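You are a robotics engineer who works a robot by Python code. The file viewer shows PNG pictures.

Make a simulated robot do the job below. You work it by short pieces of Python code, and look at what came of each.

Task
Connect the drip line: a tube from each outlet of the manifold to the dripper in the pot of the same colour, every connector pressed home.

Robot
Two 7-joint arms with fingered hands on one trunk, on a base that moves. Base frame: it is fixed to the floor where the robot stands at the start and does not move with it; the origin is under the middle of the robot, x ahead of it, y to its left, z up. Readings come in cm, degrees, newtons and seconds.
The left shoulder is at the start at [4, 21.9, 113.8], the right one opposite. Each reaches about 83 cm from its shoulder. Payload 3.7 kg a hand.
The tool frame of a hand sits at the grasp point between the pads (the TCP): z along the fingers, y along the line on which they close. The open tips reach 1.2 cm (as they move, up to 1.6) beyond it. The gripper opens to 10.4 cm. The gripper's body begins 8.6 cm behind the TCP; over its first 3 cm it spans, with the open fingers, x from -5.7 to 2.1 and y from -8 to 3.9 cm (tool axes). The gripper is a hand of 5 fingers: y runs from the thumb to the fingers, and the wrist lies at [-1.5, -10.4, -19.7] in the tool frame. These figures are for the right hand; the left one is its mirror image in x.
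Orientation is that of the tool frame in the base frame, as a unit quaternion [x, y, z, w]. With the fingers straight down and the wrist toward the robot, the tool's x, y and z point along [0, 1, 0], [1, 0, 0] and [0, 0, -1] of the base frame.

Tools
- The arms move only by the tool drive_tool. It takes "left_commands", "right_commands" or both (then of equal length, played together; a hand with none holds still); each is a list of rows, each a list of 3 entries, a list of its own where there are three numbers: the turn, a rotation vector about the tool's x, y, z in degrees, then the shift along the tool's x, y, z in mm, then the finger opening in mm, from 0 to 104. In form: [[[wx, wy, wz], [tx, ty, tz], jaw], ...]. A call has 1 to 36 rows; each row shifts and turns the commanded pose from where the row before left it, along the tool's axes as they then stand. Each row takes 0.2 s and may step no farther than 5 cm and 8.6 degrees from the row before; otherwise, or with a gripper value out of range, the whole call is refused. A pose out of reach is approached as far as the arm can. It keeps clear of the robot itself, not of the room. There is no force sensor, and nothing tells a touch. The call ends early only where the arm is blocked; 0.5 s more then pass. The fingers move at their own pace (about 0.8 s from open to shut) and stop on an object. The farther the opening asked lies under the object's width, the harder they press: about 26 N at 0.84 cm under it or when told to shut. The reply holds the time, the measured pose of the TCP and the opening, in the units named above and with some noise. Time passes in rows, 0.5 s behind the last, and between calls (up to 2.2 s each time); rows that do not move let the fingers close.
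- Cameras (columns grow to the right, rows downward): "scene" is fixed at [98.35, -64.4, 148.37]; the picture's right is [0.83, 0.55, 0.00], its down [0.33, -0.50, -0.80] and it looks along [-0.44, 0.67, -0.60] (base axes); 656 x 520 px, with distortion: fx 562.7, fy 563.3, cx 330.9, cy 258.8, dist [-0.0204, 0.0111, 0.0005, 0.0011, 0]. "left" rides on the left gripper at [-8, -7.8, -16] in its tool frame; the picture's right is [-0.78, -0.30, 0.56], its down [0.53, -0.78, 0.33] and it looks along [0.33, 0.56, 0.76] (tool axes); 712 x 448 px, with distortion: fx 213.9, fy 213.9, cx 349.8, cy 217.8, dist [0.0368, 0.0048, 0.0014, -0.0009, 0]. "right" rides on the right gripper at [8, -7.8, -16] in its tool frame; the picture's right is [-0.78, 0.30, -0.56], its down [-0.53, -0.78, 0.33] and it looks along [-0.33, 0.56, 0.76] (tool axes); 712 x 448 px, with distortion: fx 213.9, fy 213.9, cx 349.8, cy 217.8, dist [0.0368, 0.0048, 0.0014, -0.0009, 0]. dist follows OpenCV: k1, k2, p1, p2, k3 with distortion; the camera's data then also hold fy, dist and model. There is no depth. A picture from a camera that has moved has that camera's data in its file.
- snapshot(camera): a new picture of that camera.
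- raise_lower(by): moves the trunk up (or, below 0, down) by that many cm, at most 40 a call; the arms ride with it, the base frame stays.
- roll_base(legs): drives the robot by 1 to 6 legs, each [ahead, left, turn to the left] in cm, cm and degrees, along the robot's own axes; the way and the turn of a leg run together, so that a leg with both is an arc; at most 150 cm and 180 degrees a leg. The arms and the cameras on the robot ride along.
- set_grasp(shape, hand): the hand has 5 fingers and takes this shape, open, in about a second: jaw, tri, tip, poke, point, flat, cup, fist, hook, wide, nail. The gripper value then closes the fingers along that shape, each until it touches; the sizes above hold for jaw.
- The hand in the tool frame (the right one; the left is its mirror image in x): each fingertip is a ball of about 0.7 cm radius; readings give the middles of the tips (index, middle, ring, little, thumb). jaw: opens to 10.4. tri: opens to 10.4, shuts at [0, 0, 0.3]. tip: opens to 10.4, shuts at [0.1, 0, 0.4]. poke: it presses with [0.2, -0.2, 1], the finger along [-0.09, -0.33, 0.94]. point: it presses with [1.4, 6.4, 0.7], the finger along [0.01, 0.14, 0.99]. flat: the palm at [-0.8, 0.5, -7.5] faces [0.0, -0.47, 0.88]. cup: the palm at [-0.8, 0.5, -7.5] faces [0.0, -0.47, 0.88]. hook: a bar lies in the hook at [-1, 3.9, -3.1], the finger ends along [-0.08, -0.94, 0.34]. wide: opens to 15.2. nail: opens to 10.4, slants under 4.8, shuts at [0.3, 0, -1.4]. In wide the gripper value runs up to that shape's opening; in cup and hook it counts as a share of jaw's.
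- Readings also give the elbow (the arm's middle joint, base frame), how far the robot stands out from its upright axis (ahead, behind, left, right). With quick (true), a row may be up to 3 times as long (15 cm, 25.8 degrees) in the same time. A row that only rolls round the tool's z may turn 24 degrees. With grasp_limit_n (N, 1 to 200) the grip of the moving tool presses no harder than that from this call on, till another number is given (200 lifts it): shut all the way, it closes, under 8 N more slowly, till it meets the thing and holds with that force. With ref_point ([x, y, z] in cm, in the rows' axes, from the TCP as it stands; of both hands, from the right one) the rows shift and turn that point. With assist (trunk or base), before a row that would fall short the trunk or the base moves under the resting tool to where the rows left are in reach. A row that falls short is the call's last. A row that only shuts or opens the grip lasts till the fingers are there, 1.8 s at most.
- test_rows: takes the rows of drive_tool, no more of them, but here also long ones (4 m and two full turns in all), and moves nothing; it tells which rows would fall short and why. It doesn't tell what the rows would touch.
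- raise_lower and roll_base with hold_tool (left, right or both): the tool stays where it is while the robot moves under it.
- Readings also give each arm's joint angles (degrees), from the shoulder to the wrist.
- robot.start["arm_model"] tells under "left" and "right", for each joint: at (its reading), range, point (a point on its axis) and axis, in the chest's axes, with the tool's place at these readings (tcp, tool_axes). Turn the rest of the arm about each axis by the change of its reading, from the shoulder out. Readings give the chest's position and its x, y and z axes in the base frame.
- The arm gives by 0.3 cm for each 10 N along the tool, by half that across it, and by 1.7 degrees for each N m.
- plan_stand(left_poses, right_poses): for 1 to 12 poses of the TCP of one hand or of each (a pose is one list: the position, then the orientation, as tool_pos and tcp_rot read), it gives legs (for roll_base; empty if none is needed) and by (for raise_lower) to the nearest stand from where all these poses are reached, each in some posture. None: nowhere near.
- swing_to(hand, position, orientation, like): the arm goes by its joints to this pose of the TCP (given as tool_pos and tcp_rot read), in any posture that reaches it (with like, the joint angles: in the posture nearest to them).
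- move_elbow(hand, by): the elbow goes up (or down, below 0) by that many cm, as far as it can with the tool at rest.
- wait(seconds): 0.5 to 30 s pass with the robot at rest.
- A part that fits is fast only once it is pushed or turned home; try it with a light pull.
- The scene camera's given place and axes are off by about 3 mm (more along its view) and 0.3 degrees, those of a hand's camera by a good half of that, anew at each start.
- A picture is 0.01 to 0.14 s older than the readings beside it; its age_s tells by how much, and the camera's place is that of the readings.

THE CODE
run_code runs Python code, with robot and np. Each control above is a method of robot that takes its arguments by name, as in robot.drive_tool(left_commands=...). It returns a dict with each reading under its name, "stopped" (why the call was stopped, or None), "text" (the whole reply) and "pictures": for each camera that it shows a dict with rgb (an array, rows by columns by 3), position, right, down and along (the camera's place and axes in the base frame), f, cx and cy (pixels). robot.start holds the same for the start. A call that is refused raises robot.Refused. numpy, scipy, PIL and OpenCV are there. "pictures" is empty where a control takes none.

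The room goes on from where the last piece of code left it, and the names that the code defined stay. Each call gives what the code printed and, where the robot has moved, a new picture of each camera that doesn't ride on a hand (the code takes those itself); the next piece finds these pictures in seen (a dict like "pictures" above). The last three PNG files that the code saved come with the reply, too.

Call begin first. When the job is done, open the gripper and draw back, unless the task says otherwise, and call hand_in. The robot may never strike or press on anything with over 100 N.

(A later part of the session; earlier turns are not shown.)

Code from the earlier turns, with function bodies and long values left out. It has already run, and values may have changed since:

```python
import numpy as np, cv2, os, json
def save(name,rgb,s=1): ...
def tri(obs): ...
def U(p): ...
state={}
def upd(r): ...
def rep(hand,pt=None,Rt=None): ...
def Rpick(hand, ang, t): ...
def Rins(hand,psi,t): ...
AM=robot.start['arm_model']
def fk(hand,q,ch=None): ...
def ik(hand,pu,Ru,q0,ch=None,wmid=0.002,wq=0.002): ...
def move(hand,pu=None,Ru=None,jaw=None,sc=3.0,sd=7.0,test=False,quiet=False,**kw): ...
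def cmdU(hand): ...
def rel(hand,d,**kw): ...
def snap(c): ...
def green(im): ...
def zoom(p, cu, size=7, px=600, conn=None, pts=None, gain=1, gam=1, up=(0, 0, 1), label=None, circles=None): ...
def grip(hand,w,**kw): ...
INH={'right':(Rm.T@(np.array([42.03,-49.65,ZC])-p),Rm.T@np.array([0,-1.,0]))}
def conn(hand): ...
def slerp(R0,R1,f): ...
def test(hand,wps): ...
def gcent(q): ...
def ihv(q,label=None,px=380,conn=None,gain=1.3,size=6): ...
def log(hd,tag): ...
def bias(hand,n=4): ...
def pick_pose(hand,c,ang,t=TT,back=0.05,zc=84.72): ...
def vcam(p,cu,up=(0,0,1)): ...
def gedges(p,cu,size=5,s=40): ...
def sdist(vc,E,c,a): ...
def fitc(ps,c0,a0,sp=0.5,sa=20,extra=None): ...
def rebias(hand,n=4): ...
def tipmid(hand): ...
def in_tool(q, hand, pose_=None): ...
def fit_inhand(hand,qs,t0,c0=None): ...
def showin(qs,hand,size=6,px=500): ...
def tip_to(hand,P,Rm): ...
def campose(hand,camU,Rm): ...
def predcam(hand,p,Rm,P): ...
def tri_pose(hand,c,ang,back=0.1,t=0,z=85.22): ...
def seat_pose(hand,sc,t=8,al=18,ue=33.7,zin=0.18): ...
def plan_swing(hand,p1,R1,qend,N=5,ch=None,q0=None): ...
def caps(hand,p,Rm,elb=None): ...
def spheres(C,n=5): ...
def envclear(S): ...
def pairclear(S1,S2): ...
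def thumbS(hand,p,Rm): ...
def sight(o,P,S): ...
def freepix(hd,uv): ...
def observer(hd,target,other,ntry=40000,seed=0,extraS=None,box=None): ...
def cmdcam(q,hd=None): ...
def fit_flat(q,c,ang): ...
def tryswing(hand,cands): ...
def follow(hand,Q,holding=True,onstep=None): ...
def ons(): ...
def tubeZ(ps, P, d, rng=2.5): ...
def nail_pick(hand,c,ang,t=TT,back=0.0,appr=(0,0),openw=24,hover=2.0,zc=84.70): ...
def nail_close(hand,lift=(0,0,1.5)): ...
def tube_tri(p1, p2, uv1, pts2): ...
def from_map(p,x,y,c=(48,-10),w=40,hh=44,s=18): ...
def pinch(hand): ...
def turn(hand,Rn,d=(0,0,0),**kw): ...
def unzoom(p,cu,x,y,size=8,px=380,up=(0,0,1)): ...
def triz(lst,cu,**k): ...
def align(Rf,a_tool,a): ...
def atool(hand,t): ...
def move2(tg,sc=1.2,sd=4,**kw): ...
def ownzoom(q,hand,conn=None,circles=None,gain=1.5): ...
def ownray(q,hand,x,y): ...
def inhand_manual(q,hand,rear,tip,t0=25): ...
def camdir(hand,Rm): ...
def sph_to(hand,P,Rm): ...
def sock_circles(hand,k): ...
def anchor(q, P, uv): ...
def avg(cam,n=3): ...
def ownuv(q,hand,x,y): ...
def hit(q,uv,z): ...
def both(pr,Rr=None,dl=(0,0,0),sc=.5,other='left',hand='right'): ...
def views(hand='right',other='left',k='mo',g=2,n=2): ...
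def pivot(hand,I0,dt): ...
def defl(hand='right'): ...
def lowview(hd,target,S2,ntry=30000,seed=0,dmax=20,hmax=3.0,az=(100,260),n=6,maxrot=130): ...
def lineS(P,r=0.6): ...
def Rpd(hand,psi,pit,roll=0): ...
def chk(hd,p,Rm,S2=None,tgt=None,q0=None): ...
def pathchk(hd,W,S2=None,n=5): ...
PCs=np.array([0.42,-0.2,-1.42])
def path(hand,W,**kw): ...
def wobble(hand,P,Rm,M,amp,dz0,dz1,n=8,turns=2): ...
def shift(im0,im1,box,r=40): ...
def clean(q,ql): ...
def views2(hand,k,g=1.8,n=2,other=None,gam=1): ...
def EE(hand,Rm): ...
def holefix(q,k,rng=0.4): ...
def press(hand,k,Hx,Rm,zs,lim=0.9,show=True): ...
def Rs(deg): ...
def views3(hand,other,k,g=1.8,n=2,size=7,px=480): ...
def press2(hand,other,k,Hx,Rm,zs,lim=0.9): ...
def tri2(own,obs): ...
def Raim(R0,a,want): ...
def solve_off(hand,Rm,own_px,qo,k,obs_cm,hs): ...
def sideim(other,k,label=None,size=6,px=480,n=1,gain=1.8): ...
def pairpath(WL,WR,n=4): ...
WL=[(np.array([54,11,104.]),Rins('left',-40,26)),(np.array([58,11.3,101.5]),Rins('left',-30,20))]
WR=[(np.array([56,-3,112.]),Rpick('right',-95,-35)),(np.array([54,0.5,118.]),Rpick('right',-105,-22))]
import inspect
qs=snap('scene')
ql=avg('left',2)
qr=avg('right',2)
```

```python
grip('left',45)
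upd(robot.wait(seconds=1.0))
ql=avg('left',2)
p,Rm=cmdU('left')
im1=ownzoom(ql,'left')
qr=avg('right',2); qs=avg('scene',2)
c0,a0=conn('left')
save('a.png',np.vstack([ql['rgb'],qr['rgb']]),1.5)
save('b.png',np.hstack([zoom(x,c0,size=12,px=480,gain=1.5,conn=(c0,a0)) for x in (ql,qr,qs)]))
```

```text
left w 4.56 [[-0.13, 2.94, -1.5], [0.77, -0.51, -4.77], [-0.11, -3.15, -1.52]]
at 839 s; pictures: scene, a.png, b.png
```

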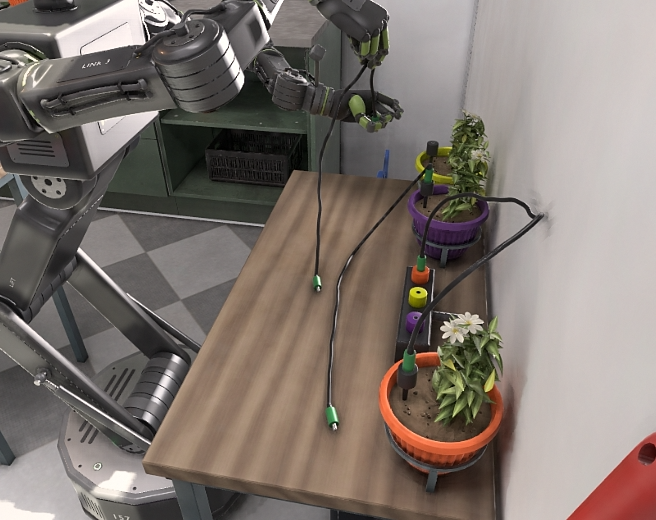

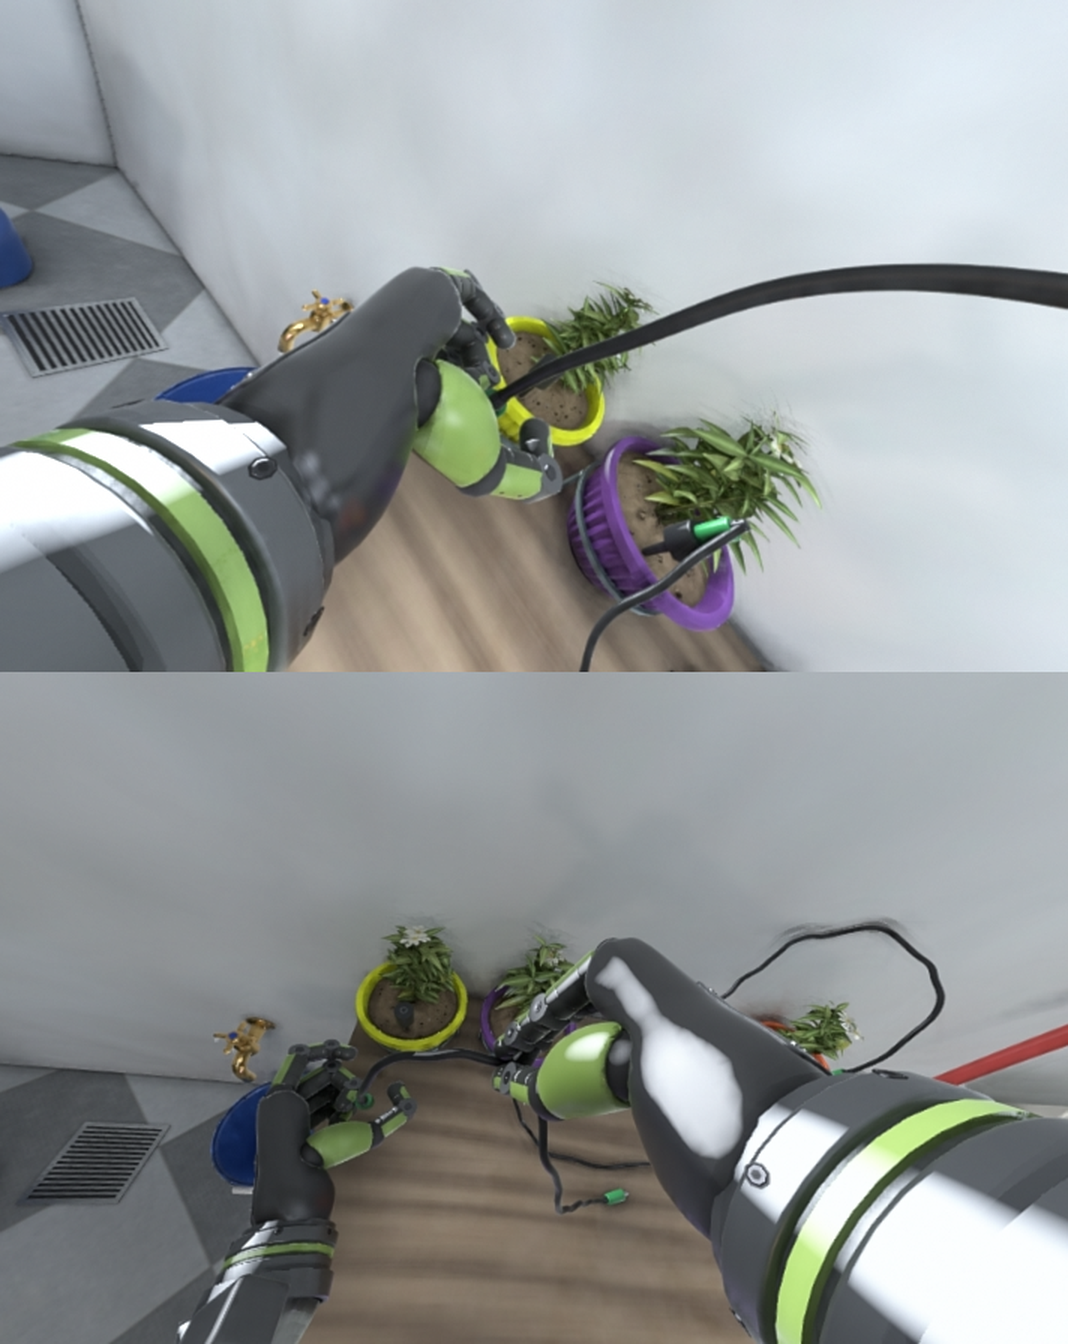

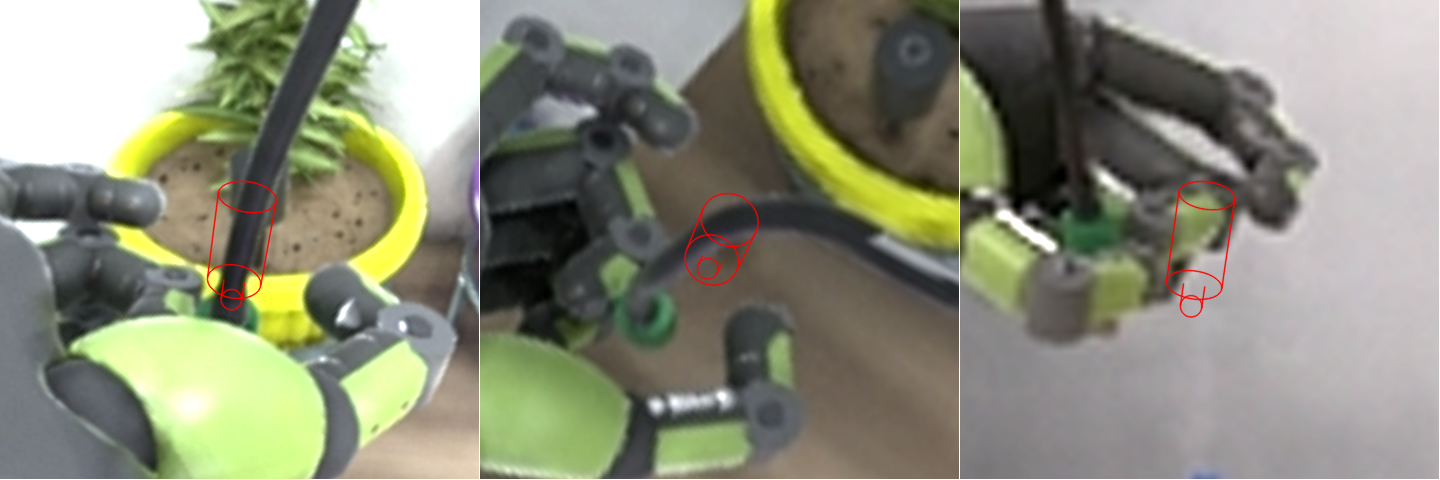

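```python
rel('left',[-6.0,3.0,-0.8],sc=1.0)
upd(robot.wait(seconds=1.5))
ql=avg('left',2); qr=avg('right',2); qs=avg('scene',2)
c0=np.array([53.5,11.5,101.])
save('b.png',np.hstack([zoom(x,c0,size=12,px=480,gain=1.5,conn=(c0,np.array([0,0,-1.]))) for x in (ql,qr,qs)]))
```

```text
left U=[ 51.91  14.1  100.84] w=4.56 q=[30.5, 63.8, -53.7, 132.1, -13.0, -69.3, 160.8] elb=[ 13.48  38.92 106.56] err=[-0.09 -0.2   0.14] [-0.29 -0.23  0.03]
at 843 s; pictures: scene, b.png
```

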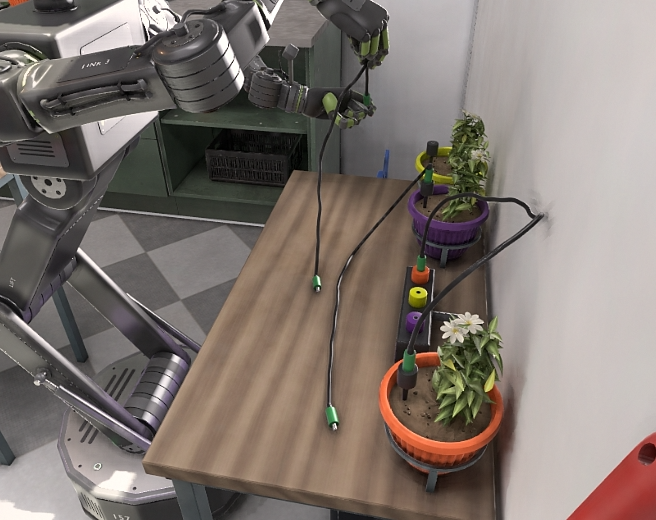

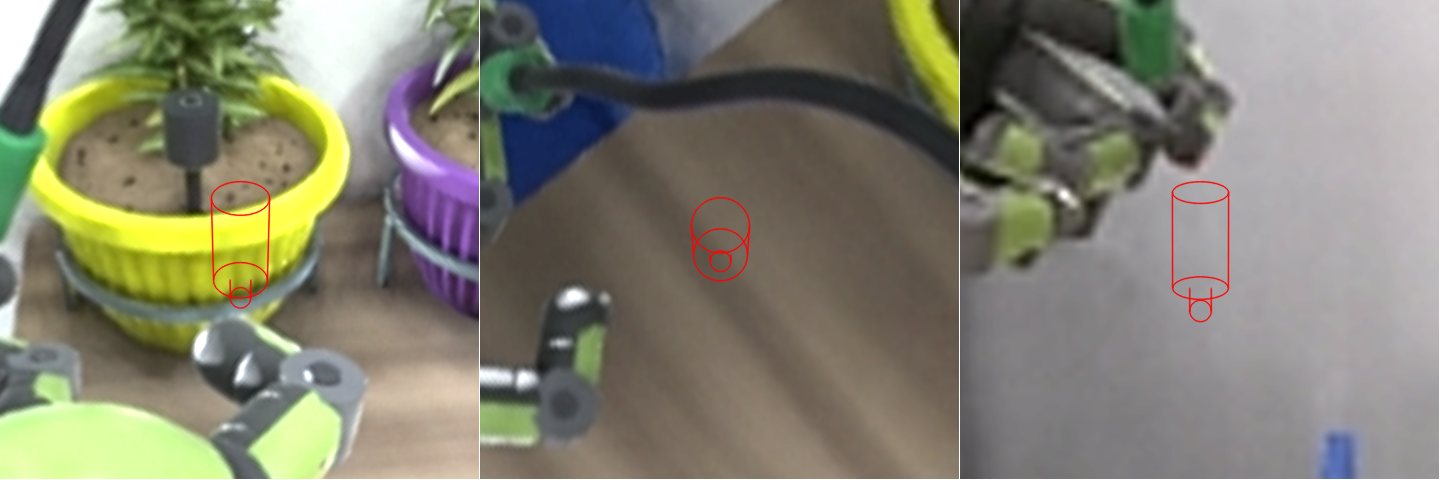

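```python
rel('left',[-3.5,3.0,-1.0],sc=1.0)
upd(robot.wait(seconds=2.0))
ql=avg('left',2); qr=avg('right',2); qs=avg('scene',2)
c0=np.array([52.5,16.5,104.])
save('a.png',np.vstack([ql['rgb'],qr['rgb']]),1.5)
save('b.png',np.hstack([zoom(x,c0,size=12,px=480,gain=1.5,conn=(c0,np.array([0,0,-1.]))) for x in (ql,qr,qs)]))
```

```text
left U=[48.4  17.15 99.67] w=4.56 q=[17.1, 72.7, -46.2, 136.2, -17.8, -64.9, 167.6] elb=[  9.38  41.03 109.4 ] err=[-0.1  -0.15 -0.03] [-0.24 -0.26 -0.06]
at 846 s; pictures: scene, a.png, b.png
```

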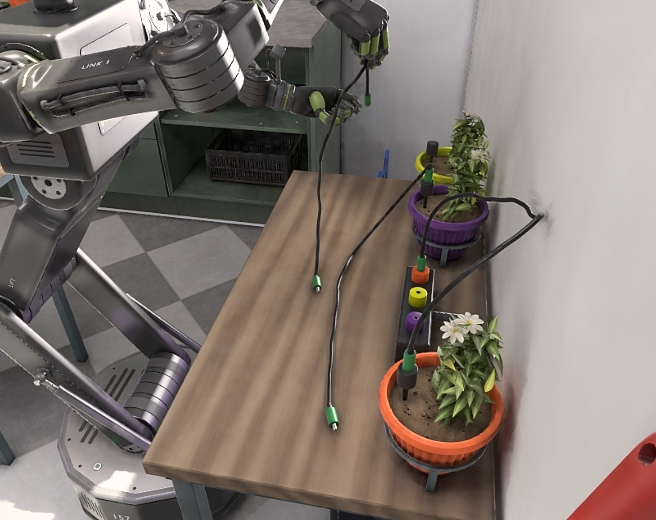

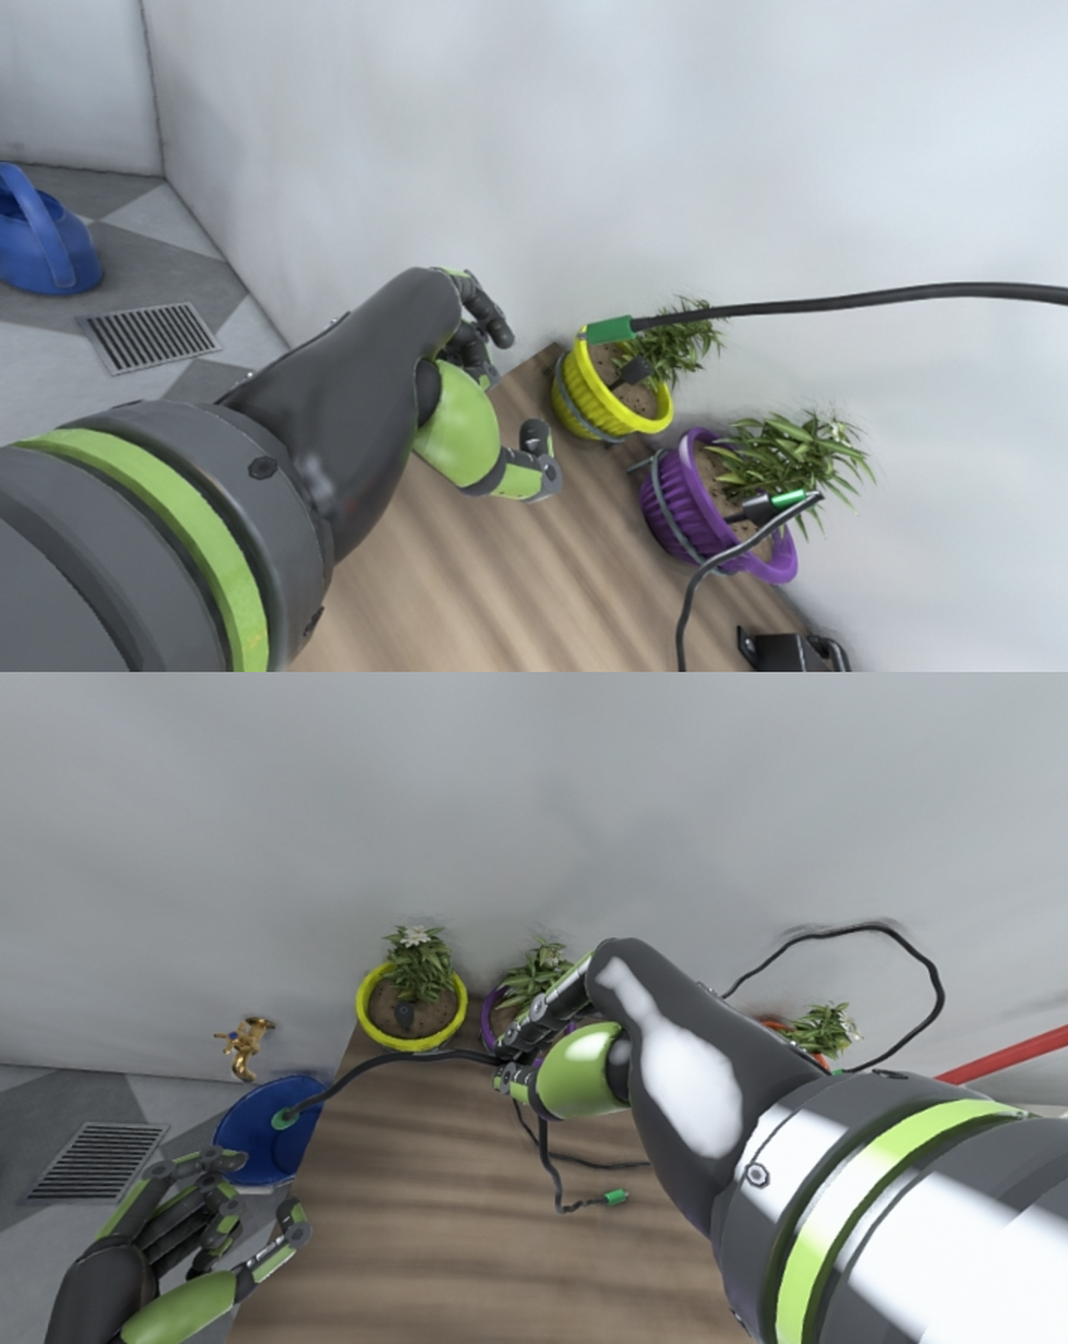

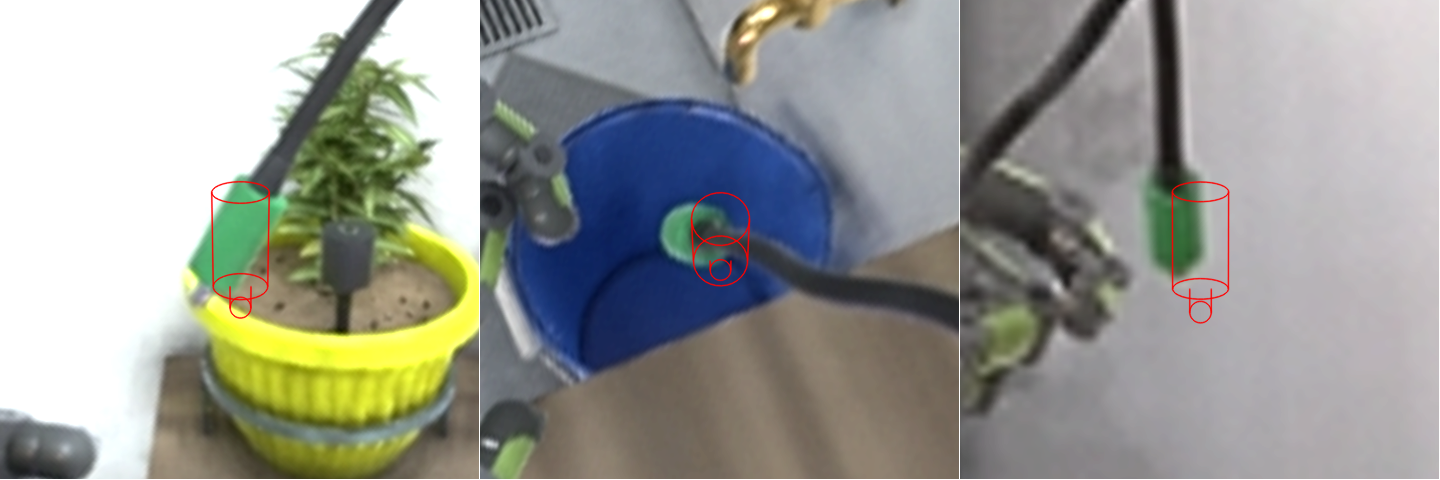

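```python
c1,a1=fitc([ql,qr,qs],[52,17,104],np.array([0,0.6,-0.8]),sp=1.0);print(c1,a1)
print(AM['right']['range'],AM['left']['range'])
pl,Rl=cmdU('left')
SL=spheres(caps('left',np.array([67.3,11.3,100.5]),Rins('left',-30,20),fk('left',ik('left',np.array([67.3,11.3,100.5]),Rins('left',-30,20),state['left_joint angles'])[0])[2][3]))
for P in ([54,0.5,118],[62,0,119]):
  for ang in (-105,-125,-140):
    for t in (-10,5,20):
        print(ang,t,end=' ');chk('right',P,Rpick('right',ang,t),SL)
for psi in (-30,-15,0,10):
    print(psi,end=' ');chk('left',[67.3,11.3,100.5],Rins('left',psi,20))
```

```text
[ 51.84  16.68 104.41] [-0.03  0.55 -0.84]
[[-66.0, 170.0], [-23.0, 147.0], [-147.0, 147.0], [2.0, 144.0], [-164.0, 164.0], [-115.0, 115.0], [-172.0, 172.0]] [[-66.0, 170.0], [-23.0, 147.0], [-147.0, 147.0], [2.0, 144.0], [-164.0, 164.0], [-115.0, 115.0], [-172.0, 172.0]]
-105 -10 tcp [ 54.    0.5 118. ] cam [ 47.79   7.45 135.15] q [113.  -2. -87.  72.  74. -90.  92.] er 0.00 env 10.8 pair 6.3 
-105 5 tcp [ 54.    0.5 118. ] cam [ 48.89  11.56 133.24] q [116. -13. -91.  55.  77. -98.  78.] er 0.00 env 10.9 pair 5.9 
-105 20 tcp [ 54.    0.5 118. ] cam [ 49.83  15.07 130.3 ] q [ 114.  -23.  -90.   40.   70. -106.   63.] er 0.82 env 11.0 pair 5.5 
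-125 -10 tcp [ 54.    0.5 118. ] cam [ 50.54   9.15 135.15] q [116. -10. -92.  63.  78. -99. 107.] er 0.00 env 11.2 pair 6.3 
-125 5 tcp [ 54.    0.5 118. ] cam [ 52.98  12.64 133.24] q [ 115.  -23.  -91.   38.   75. -108.   87.] er 0.04 env 11.1 pair 6.0 
-125 20 tcp [ 54.    0.5 118. ] cam [ 55.06  15.61 130.3 ] q [ 113.  -23.  -90.   38.   71. -113.   79.] er 3.40 env 11.0 pair 5.7 
-140 -10 tcp [ 54.    0.5 118. ] cam [ 52.89   9.75 135.15] q [ 117.  -17.  -94.   52.   80. -105.  115.] er 0.01 env 11.6 pair 6.2 
-140 5 tcp [ 54.    0.5 118. ] cam [ 56.16  12.49 133.24] q [ 114.  -23.  -90.   37.   75. -113.   99.] er 1.82 env 11.3 pair 6.0 
-140 20 tcp [ 54.    0.5 118. ] cam [ 58.94  14.82 130.3 ] q [ 115.  -23.  -95.   36.   81. -115.   91.] er 5.17 env 11.0 pair 5.8 
-105 -10 tcp [ 62   0 119] cam [ 55.79   6.95 136.15] q [109. -10. -82.  46.  68. -86.  74.] er 0.00 env 5.5 pair 10.3 
-105 5 tcp [ 62   0 119] cam [ 56.89  11.06 134.24] q [112. -23. -90.  24.  71. -89.  58.] er 0.80 env 5.8 pair 10.1 
-105 20 tcp [ 62   0 119] cam [ 57.83  14.57 131.3 ] q [112. -23. -90.  29.  65. -95.  54.] er 3.63 env 5.9 pair 9.8 
-125 -10 tcp [ 62   0 119] cam [ 58.54   8.65 136.15] q [111. -20. -84.  30.  65. -93.  85.] er 0.01 env 5.8 pair 10.1 
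-125 5 tcp [ 62   0 119] cam [ 60.98  12.14 134.24] q [112. -23. -90.  26.  68. -97.  77.] er 3.04 env 5.9 pair 10.0 
-125 20 tcp [ 62   0 119] cam [ 63.06  15.11 131.3 ] q [ 111.  -23.  -90.   28.   65. -102.   70.] er 6.34 env 5.9 pair 9.9 
-140 -10 tcp [ 62   0 119] cam [ 60.89   9.25 136.15] q [112. -23. -90.  27.  68. -98.  98.] er 1.41 env 6.0 pair 9.8 
-140 5 tcp [ 62   0 119] cam [ 64.16  11.99 134.24] q [ 112.  -23.  -90.   27.   69. -102.   90.] er 4.85 env 6.0 pair 9.9 
-140 20 tcp [ 62   0 119] cam [ 66.94  14.32 131.3 ] q [ 111.  -23.  -90.   27.   67. -107.   82.] er 8.27 env 5.9 pair 9.9 
-30 tcp [ 67.3  11.3 100.5] cam [ 52.75  10.69 113.49] q [ 37.  34. -39.  99.  -8. -57. 135.] er 0.00 env -2.2 pair 99.0 
-15 tcp [ 67.3  11.3 100.5] cam [ 53.4    6.95 113.49] q [ 37.  23. -38.  96. -23. -72. 139.] er 0.00 env -2.2 pair 99.0 
0 tcp [ 67.3  11.3 100.5] cam [ 55.     3.5  113.49] q [ 39.  12. -37.  88. -37. -84. 142.] er 0.00 env -2.2 pair 99.0 
10 tcp [ 67.3  11.3 100.5] cam [ 56.54   1.48 113.49] q [ 42.   6. -36.  80. -45. -91. 146.] er 0.00 env -2.2 pair 99.0
at 846 s; pictures: none, as the robot has not moved
```

```python
chk('right',[63.8,1,117],Rpick('right',-125,-15),SL)
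move('right',[55,-1,117.5],Rpick('right',-125,-15),sc=1.0,sd=3)
upd(robot.wait(seconds=2.5))
ql=avg('left',2); qr=avg('right',2); qs=avg('scene',2)
def gtri(qs_,c0,size=14):
    obs=[]
    for q in qs_:
        im=zoom(q,c0,size=size,px=420);m=green(im)
        n,lab,st,cen=cv2.connectedComponentsWithStats(m.astype(np.uint8))
        cand=[i for i in range(1,n) if st[i,4]>300]
        if not cand: continue
        i=max(cand,key=lambda i:st[i,4]/(1+np.hypot(*(cen[i]-210))/100))
        obs.append((q,*unzoom(q,c0,cen[i][0],cen[i][1],size=size,px=420)))
    X,e=tri(obs);print('gtri',U(X),e);return U(X)
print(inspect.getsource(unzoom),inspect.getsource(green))
c0=np.array([58,14,102.5])
save('b.png',np.hstack([zoom(x,c0,size=14,px=480,gain=1.5,conn=(c0,np.array([0,0,-1.]))) for x in (ql,qr,qs)]))
```

```text
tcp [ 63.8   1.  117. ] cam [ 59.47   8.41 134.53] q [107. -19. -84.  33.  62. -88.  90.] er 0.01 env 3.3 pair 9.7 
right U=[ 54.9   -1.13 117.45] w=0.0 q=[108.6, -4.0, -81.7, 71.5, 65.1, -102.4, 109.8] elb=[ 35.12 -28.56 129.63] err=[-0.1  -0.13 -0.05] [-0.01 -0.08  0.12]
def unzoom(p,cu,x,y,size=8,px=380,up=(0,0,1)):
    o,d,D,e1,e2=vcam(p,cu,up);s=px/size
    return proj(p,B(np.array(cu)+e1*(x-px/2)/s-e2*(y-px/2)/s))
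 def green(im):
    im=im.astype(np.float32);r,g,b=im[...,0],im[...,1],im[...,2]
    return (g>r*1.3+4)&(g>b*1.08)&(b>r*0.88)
at 852 s; pictures: scene, b.png
```

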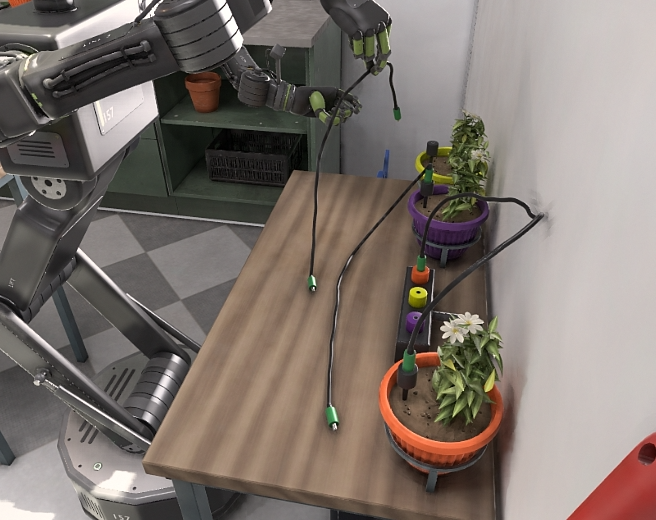

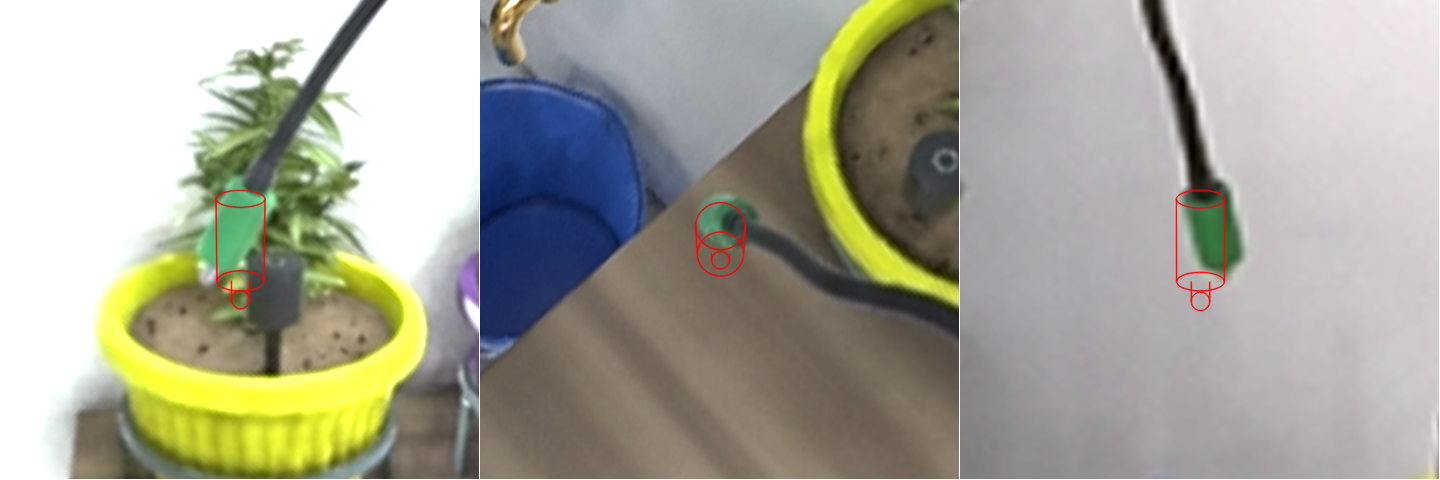

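```python
c1,a1=fitc([ql,qr,qs],[58.3,14.1,102.7],np.array([0.2,0.45,-0.87])/np.linalg.norm([0.2,0.45,-0.87]),sp=1.0);print(c1,a1)
TI=21
Rg=Raim(Rins('left',-16,TI),atool('left',TI),a1);print(Rg)
PCl=PCs*np.array([-1,1,1])
def gpose(c,a,Rg,up=0.25): return c-a*up-Rg@PCl
pg=gpose(c1,a1,Rg)
appr=Rg@np.array([-np.sin(np.radians(TI)),0,np.cos(np.radians(TI))]);print(pg,appr)
pr,Rr=cmdU('right');SR=spheres(caps('right',pr,Rr,U(np.array(state['right_elbow']))))
pathchk('left',[(pg-appr*7,Rg),(pg-appr*3,Rg),(pg,Rg)],SR)
move('left',pg-appr*7,Rg,jaw=34,sc=1.5,sd=5);move('left',pg-appr*3,Rg,sc=1.0)
ql=avg('left',2); qr=avg('right',2); qs=avg('scene',2)
c1,a1=fitc([ql,qr,qs],c1,a1,sp=0.5);print(c1,a1)
save('b.png',np.hstack([zoom(x,c1,size=9,px=480,gain=1.5,conn=(c1,a1)) for x in (ql,qr,qs)]))
```

```text
[ 58.41  14.11 102.89] [ 0.16  0.39 -0.9 ]
[[-0.19  0.24  0.95]
 [ 0.47  0.87 -0.13]
 [-0.86  0.42 -0.28]]
[ 59.69  14.2  102.45] [ 0.96 -0.29  0.05]
[ 52.99  16.2  102.11] q [  0.  15. -12. 125. -49. -53. 111.] er 0.00 env 10.6 pair 15.3
[ 56.82  15.06 102.3 ] q [  7.  13. -14. 118. -49. -53. 111.] er 0.00 env 7.8 pair 11.7
[ 59.69  14.2  102.45] q [ 13.  12. -16. 112. -50. -53. 112.] er 0.00 env 5.2 pair 9.2
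6 every row is in reach
left U=[ 52.98  16.25 102.19] w=3.28 q=[24.6, 50.0, -51.5, 125.9, -41.5, -84.1, 143.7] elb=[ 15.14  34.27 100.26] err=[-0.01  0.05  0.08] [-0.4  -0.29 -0.06]
left U=[ 56.85  15.07 102.28] w=3.28 q=[30.1, 45.0, -52.0, 118.8, -39.6, -81.4, 142.1] elb=[17.52 32.32 99.43] err=[ 0.03  0.01 -0.02] [-0.55 -0.24 -0.03]
[ 58.52  14.11 102.73] [ 0.15  0.42 -0.89]
at 856 s; pictures: scene, b.png
```

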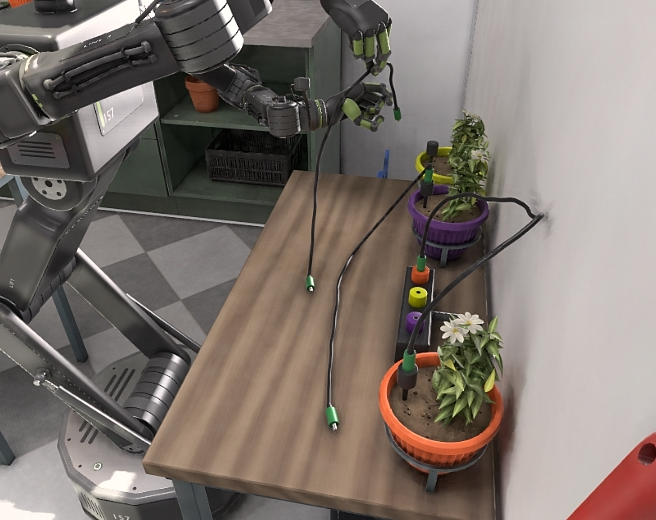

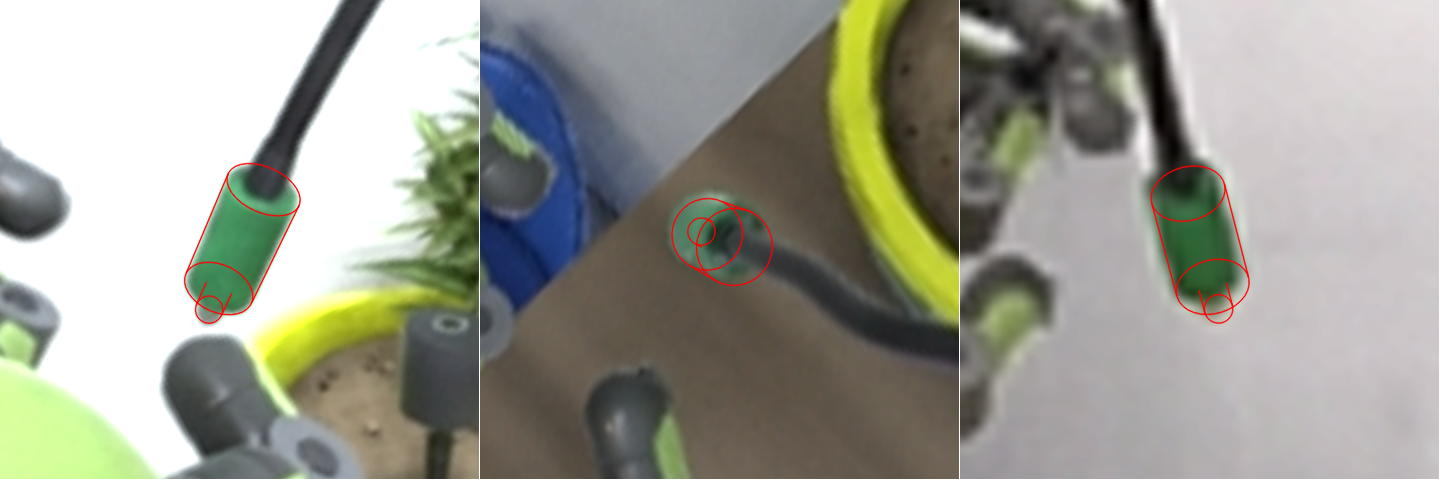

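```python
rebias('left',3)
Rg=Raim(Rins('left',-16,TI),atool('left',TI),a1)
pg=gpose(c1,a1,Rg,0.25)
move('left',pg,Rg,sc=0.6)
upd(robot.wait(seconds=0.6))
ql=avg('left',2); qr=avg('right',2); qs=avg('scene',2)
c2,a2=fitc([ql,qr,qs],c1,a1,sp=0.2,sa=5);print(c2,a2)
p,Rm=cmdU('left');print('in tool',Rm.T@(c2-p),Rm.T@a2,tipmid('left'))
tips=[p+Rm@np.array(state['left_fingertips'][i]) for i in (0,4)]
save('b.png',np.hstack([zoom(x,c1,size=9,px=480,gain=1.5,conn=(c2,a2),pts=tips) for x in (ql,qr,qs)]))
```

```text
left U=[ 59.89  14.31 102.37] w=3.28 q=[34.3, 41.1, -53.6, 112.2, -39.4, -79.7, 139.9] elb=[19.98 30.86 99.24] err=[0.1  0.08 0.1 ] [ 0.04 -0.03 -0.01]
[ 58.45  14.11 102.9 ] [ 0.16  0.42 -0.89]
in tool [-0.32 -0.14 -1.45] [0.93 0.   0.37] [-0.2  -0.04 -1.46]
at 859 s; pictures: scene, b.png
```

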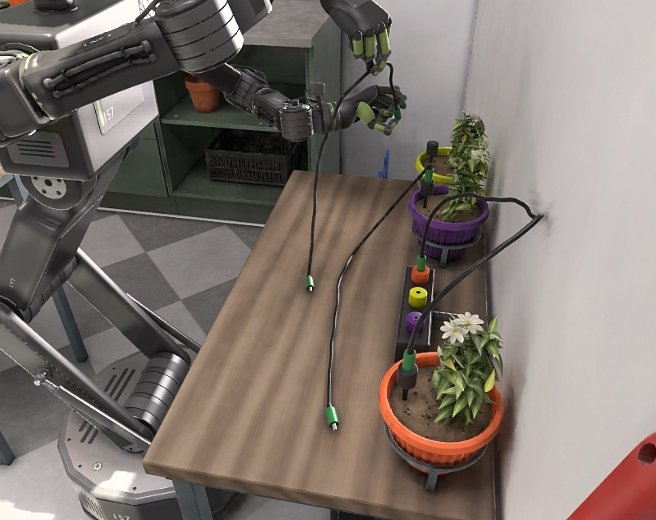

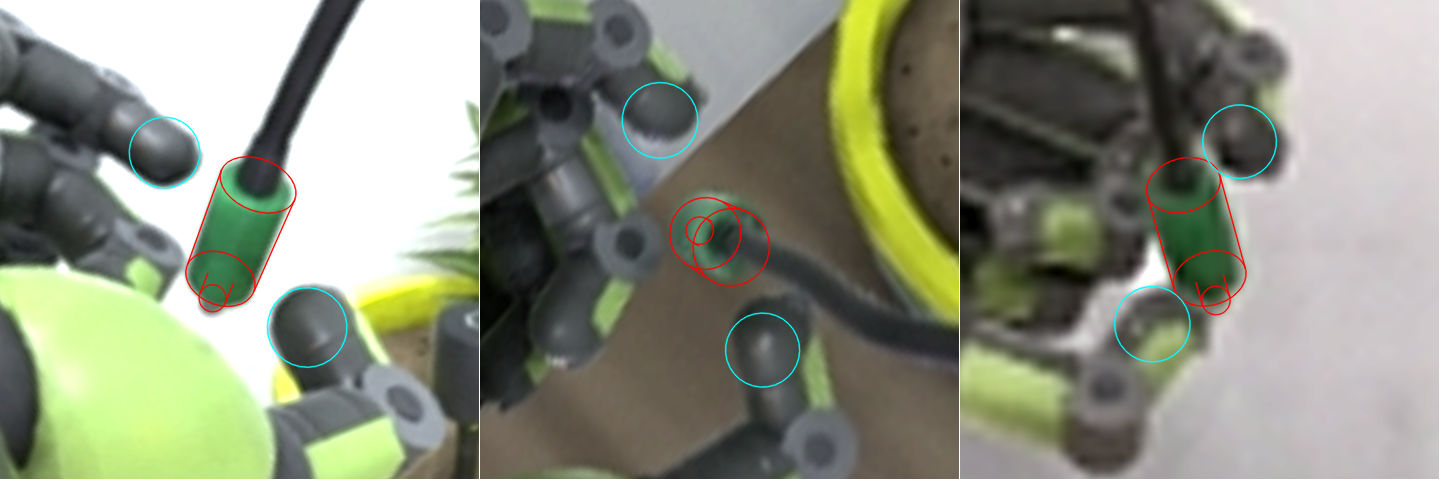

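```python
p,Rm=cmdU('left')
move('left',p+Rm@np.array([-0.12,0.03,-0.06]),Rm,sc=.3,quiet=True)
ims=[]
grip('left',0,grasp_limit_n=5);upd(robot.wait(seconds=0.7));q1=avg('left',1)
grip('left',0,grasp_limit_n=200);upd(robot.wait(seconds=0.7))
ql=avg('left',2); qr=avg('right',2); qs=avg('scene',2)
print(state['left_width'],tipmid('left'))
p,Rm=cmdU('left')
INH['left']=(np.array([-0.19,-0.2,-1.36]),atool('left',TI))
cw,aw=conn('left')
save('a.png',np.hstack([ownzoom(q1,'left',conn=INH['left']),ownzoom(ql,'left',conn=INH['left'])]))
save('b.png',np.hstack([zoom(x,cw,size=9,px=480,gain=1.5,conn=(cw,aw)) for x in (qr,qs)]))
```

```text
left w 0.89 [[-0.35, 0.98, -1.28], [0.79, -0.46, -4.9], [-0.3, -1.47, -1.54]]
left w 0.59 [[-0.39, 0.88, -1.3], [0.79, -0.34, -5.9], [-0.31, -1.14, -1.77]]
0.55 [-0.27 -0.19 -1.41]
at 863 s; pictures: scene, a.png, b.png
```

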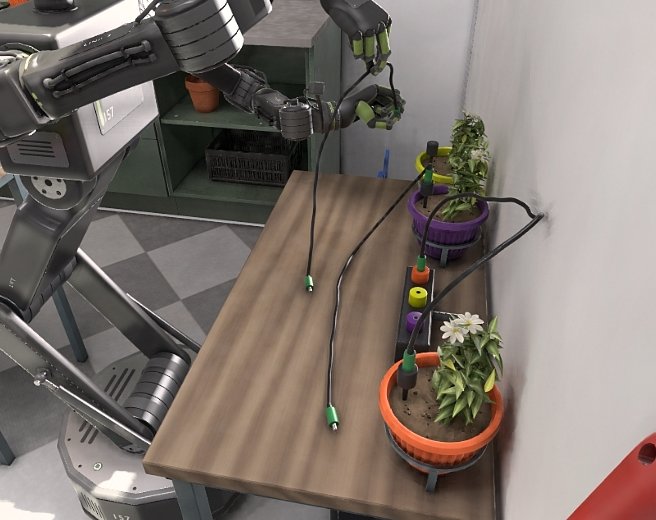

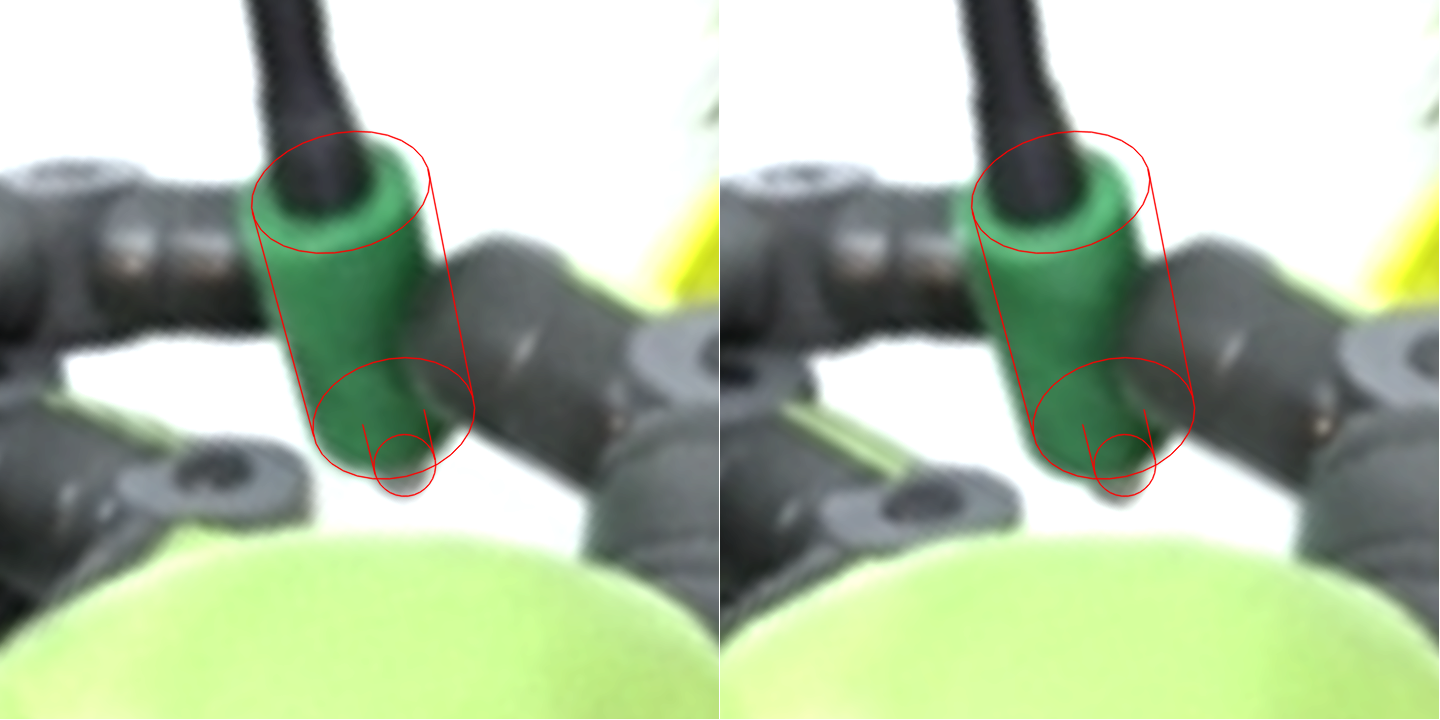

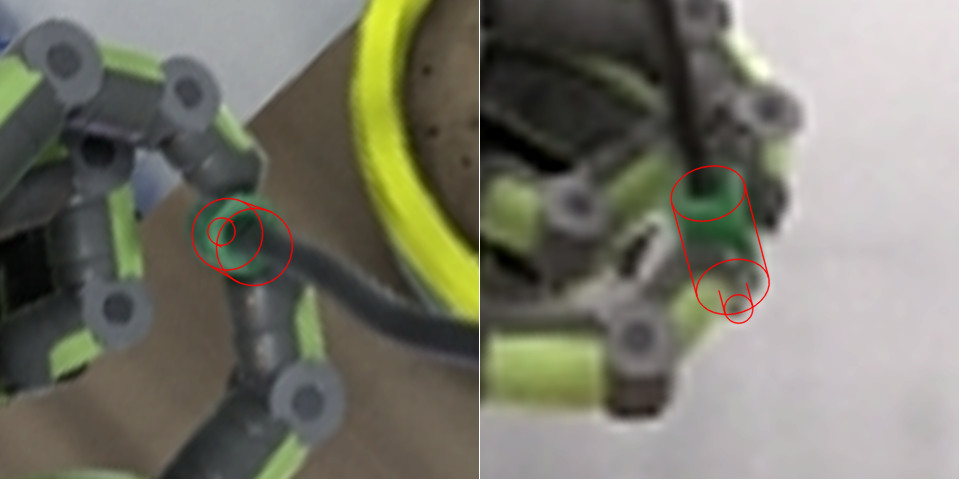

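```python
INH['left']=inhand_manual(ql,'left',(322,205),(398,473))
RL=Raim(Rins('left',-14,TI),INH['left'][1],[0.02,0,-1])
pl0,Rl0=cmdU('left');pr0,Rr0=cmdU('right')
pl1=np.array([60.5,11.7,102.3])-RL@INH['left'][0];pr1=np.array([58.1,1.0,118.8])
Rr1=Rpick('right',-125,-17)
pairpath([(pl1,RL)],[(pr1,Rr1)])
o=[]
for f in (0.5,1.0):
    move2({'left':(pl0+(pl1-pl0)*f,slerp(Rl0,RL,f)),'right':(pr0+(pr1-pr0)*f,slerp(Rr0,Rr1,f))},sc=0.6,sd=2.5)
    ql=avg('left',2);o.append(ownzoom(ql,'left',conn=INH['left']))
qr=avg('right',2)
save('a.png',np.hstack(o));save('b.png',np.vstack([ql['rgb'],qr['rgb']]),1.5)
```

```text
in hand [-0.11 -0.13 -1.46] [ 0.92 -0.02  0.38] t=22.5 res [ 0.05 -0.76 -0.35  0.83 -0.27]
pair 6.5 [ 22.   9. -18. 110. -33. -71. 116.] [117.  -9. -95.  58.  78. -89. 107.] er 0.00 0.00 dist 20.4
4 every row is in reach
1 every row is in reach
left U=[ 60.61  12.78 102.2 ] w=0.56 q=[35.3, 36.5, -48.9, 112.4, -29.3, -82.5, 139.9] elb=[21.36 28.83 98.41] err=[-0.18 -0.08  0.16] [ 0.26  0.04 -0.18]
right U=[ 56.36  -0.03 118.19] w=0.0 q=[113.8, -5.8, -89.2, 66.3, 72.1, -95.2, 109.8] elb=[ 34.01 -27.43 131.85] err=[-0.19 -0.03  0.04] [-0.06 -0.14  0.26]
left U=[ 61.77  11.64 101.88] w=0.58 q=[36.7, 31.9, -44.4, 110.9, -20.2, -84.9, 141.8] elb=[22.5  26.65 97.89] err=[-0.05  0.12  0.21] [ 0.09 -0.23 -0.04]
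right U=[ 57.95   0.86 118.6 ] w=0.0 q=[113.6, -8.7, -89.0, 59.7, 71.4, -93.6, 106.6] elb=[ 33.66 -25.72 131.95] err=[-0.15 -0.14 -0.2 ] [-0.29  0.13  0.09]
at 866 s; pictures: scene, a.png, b.png
```

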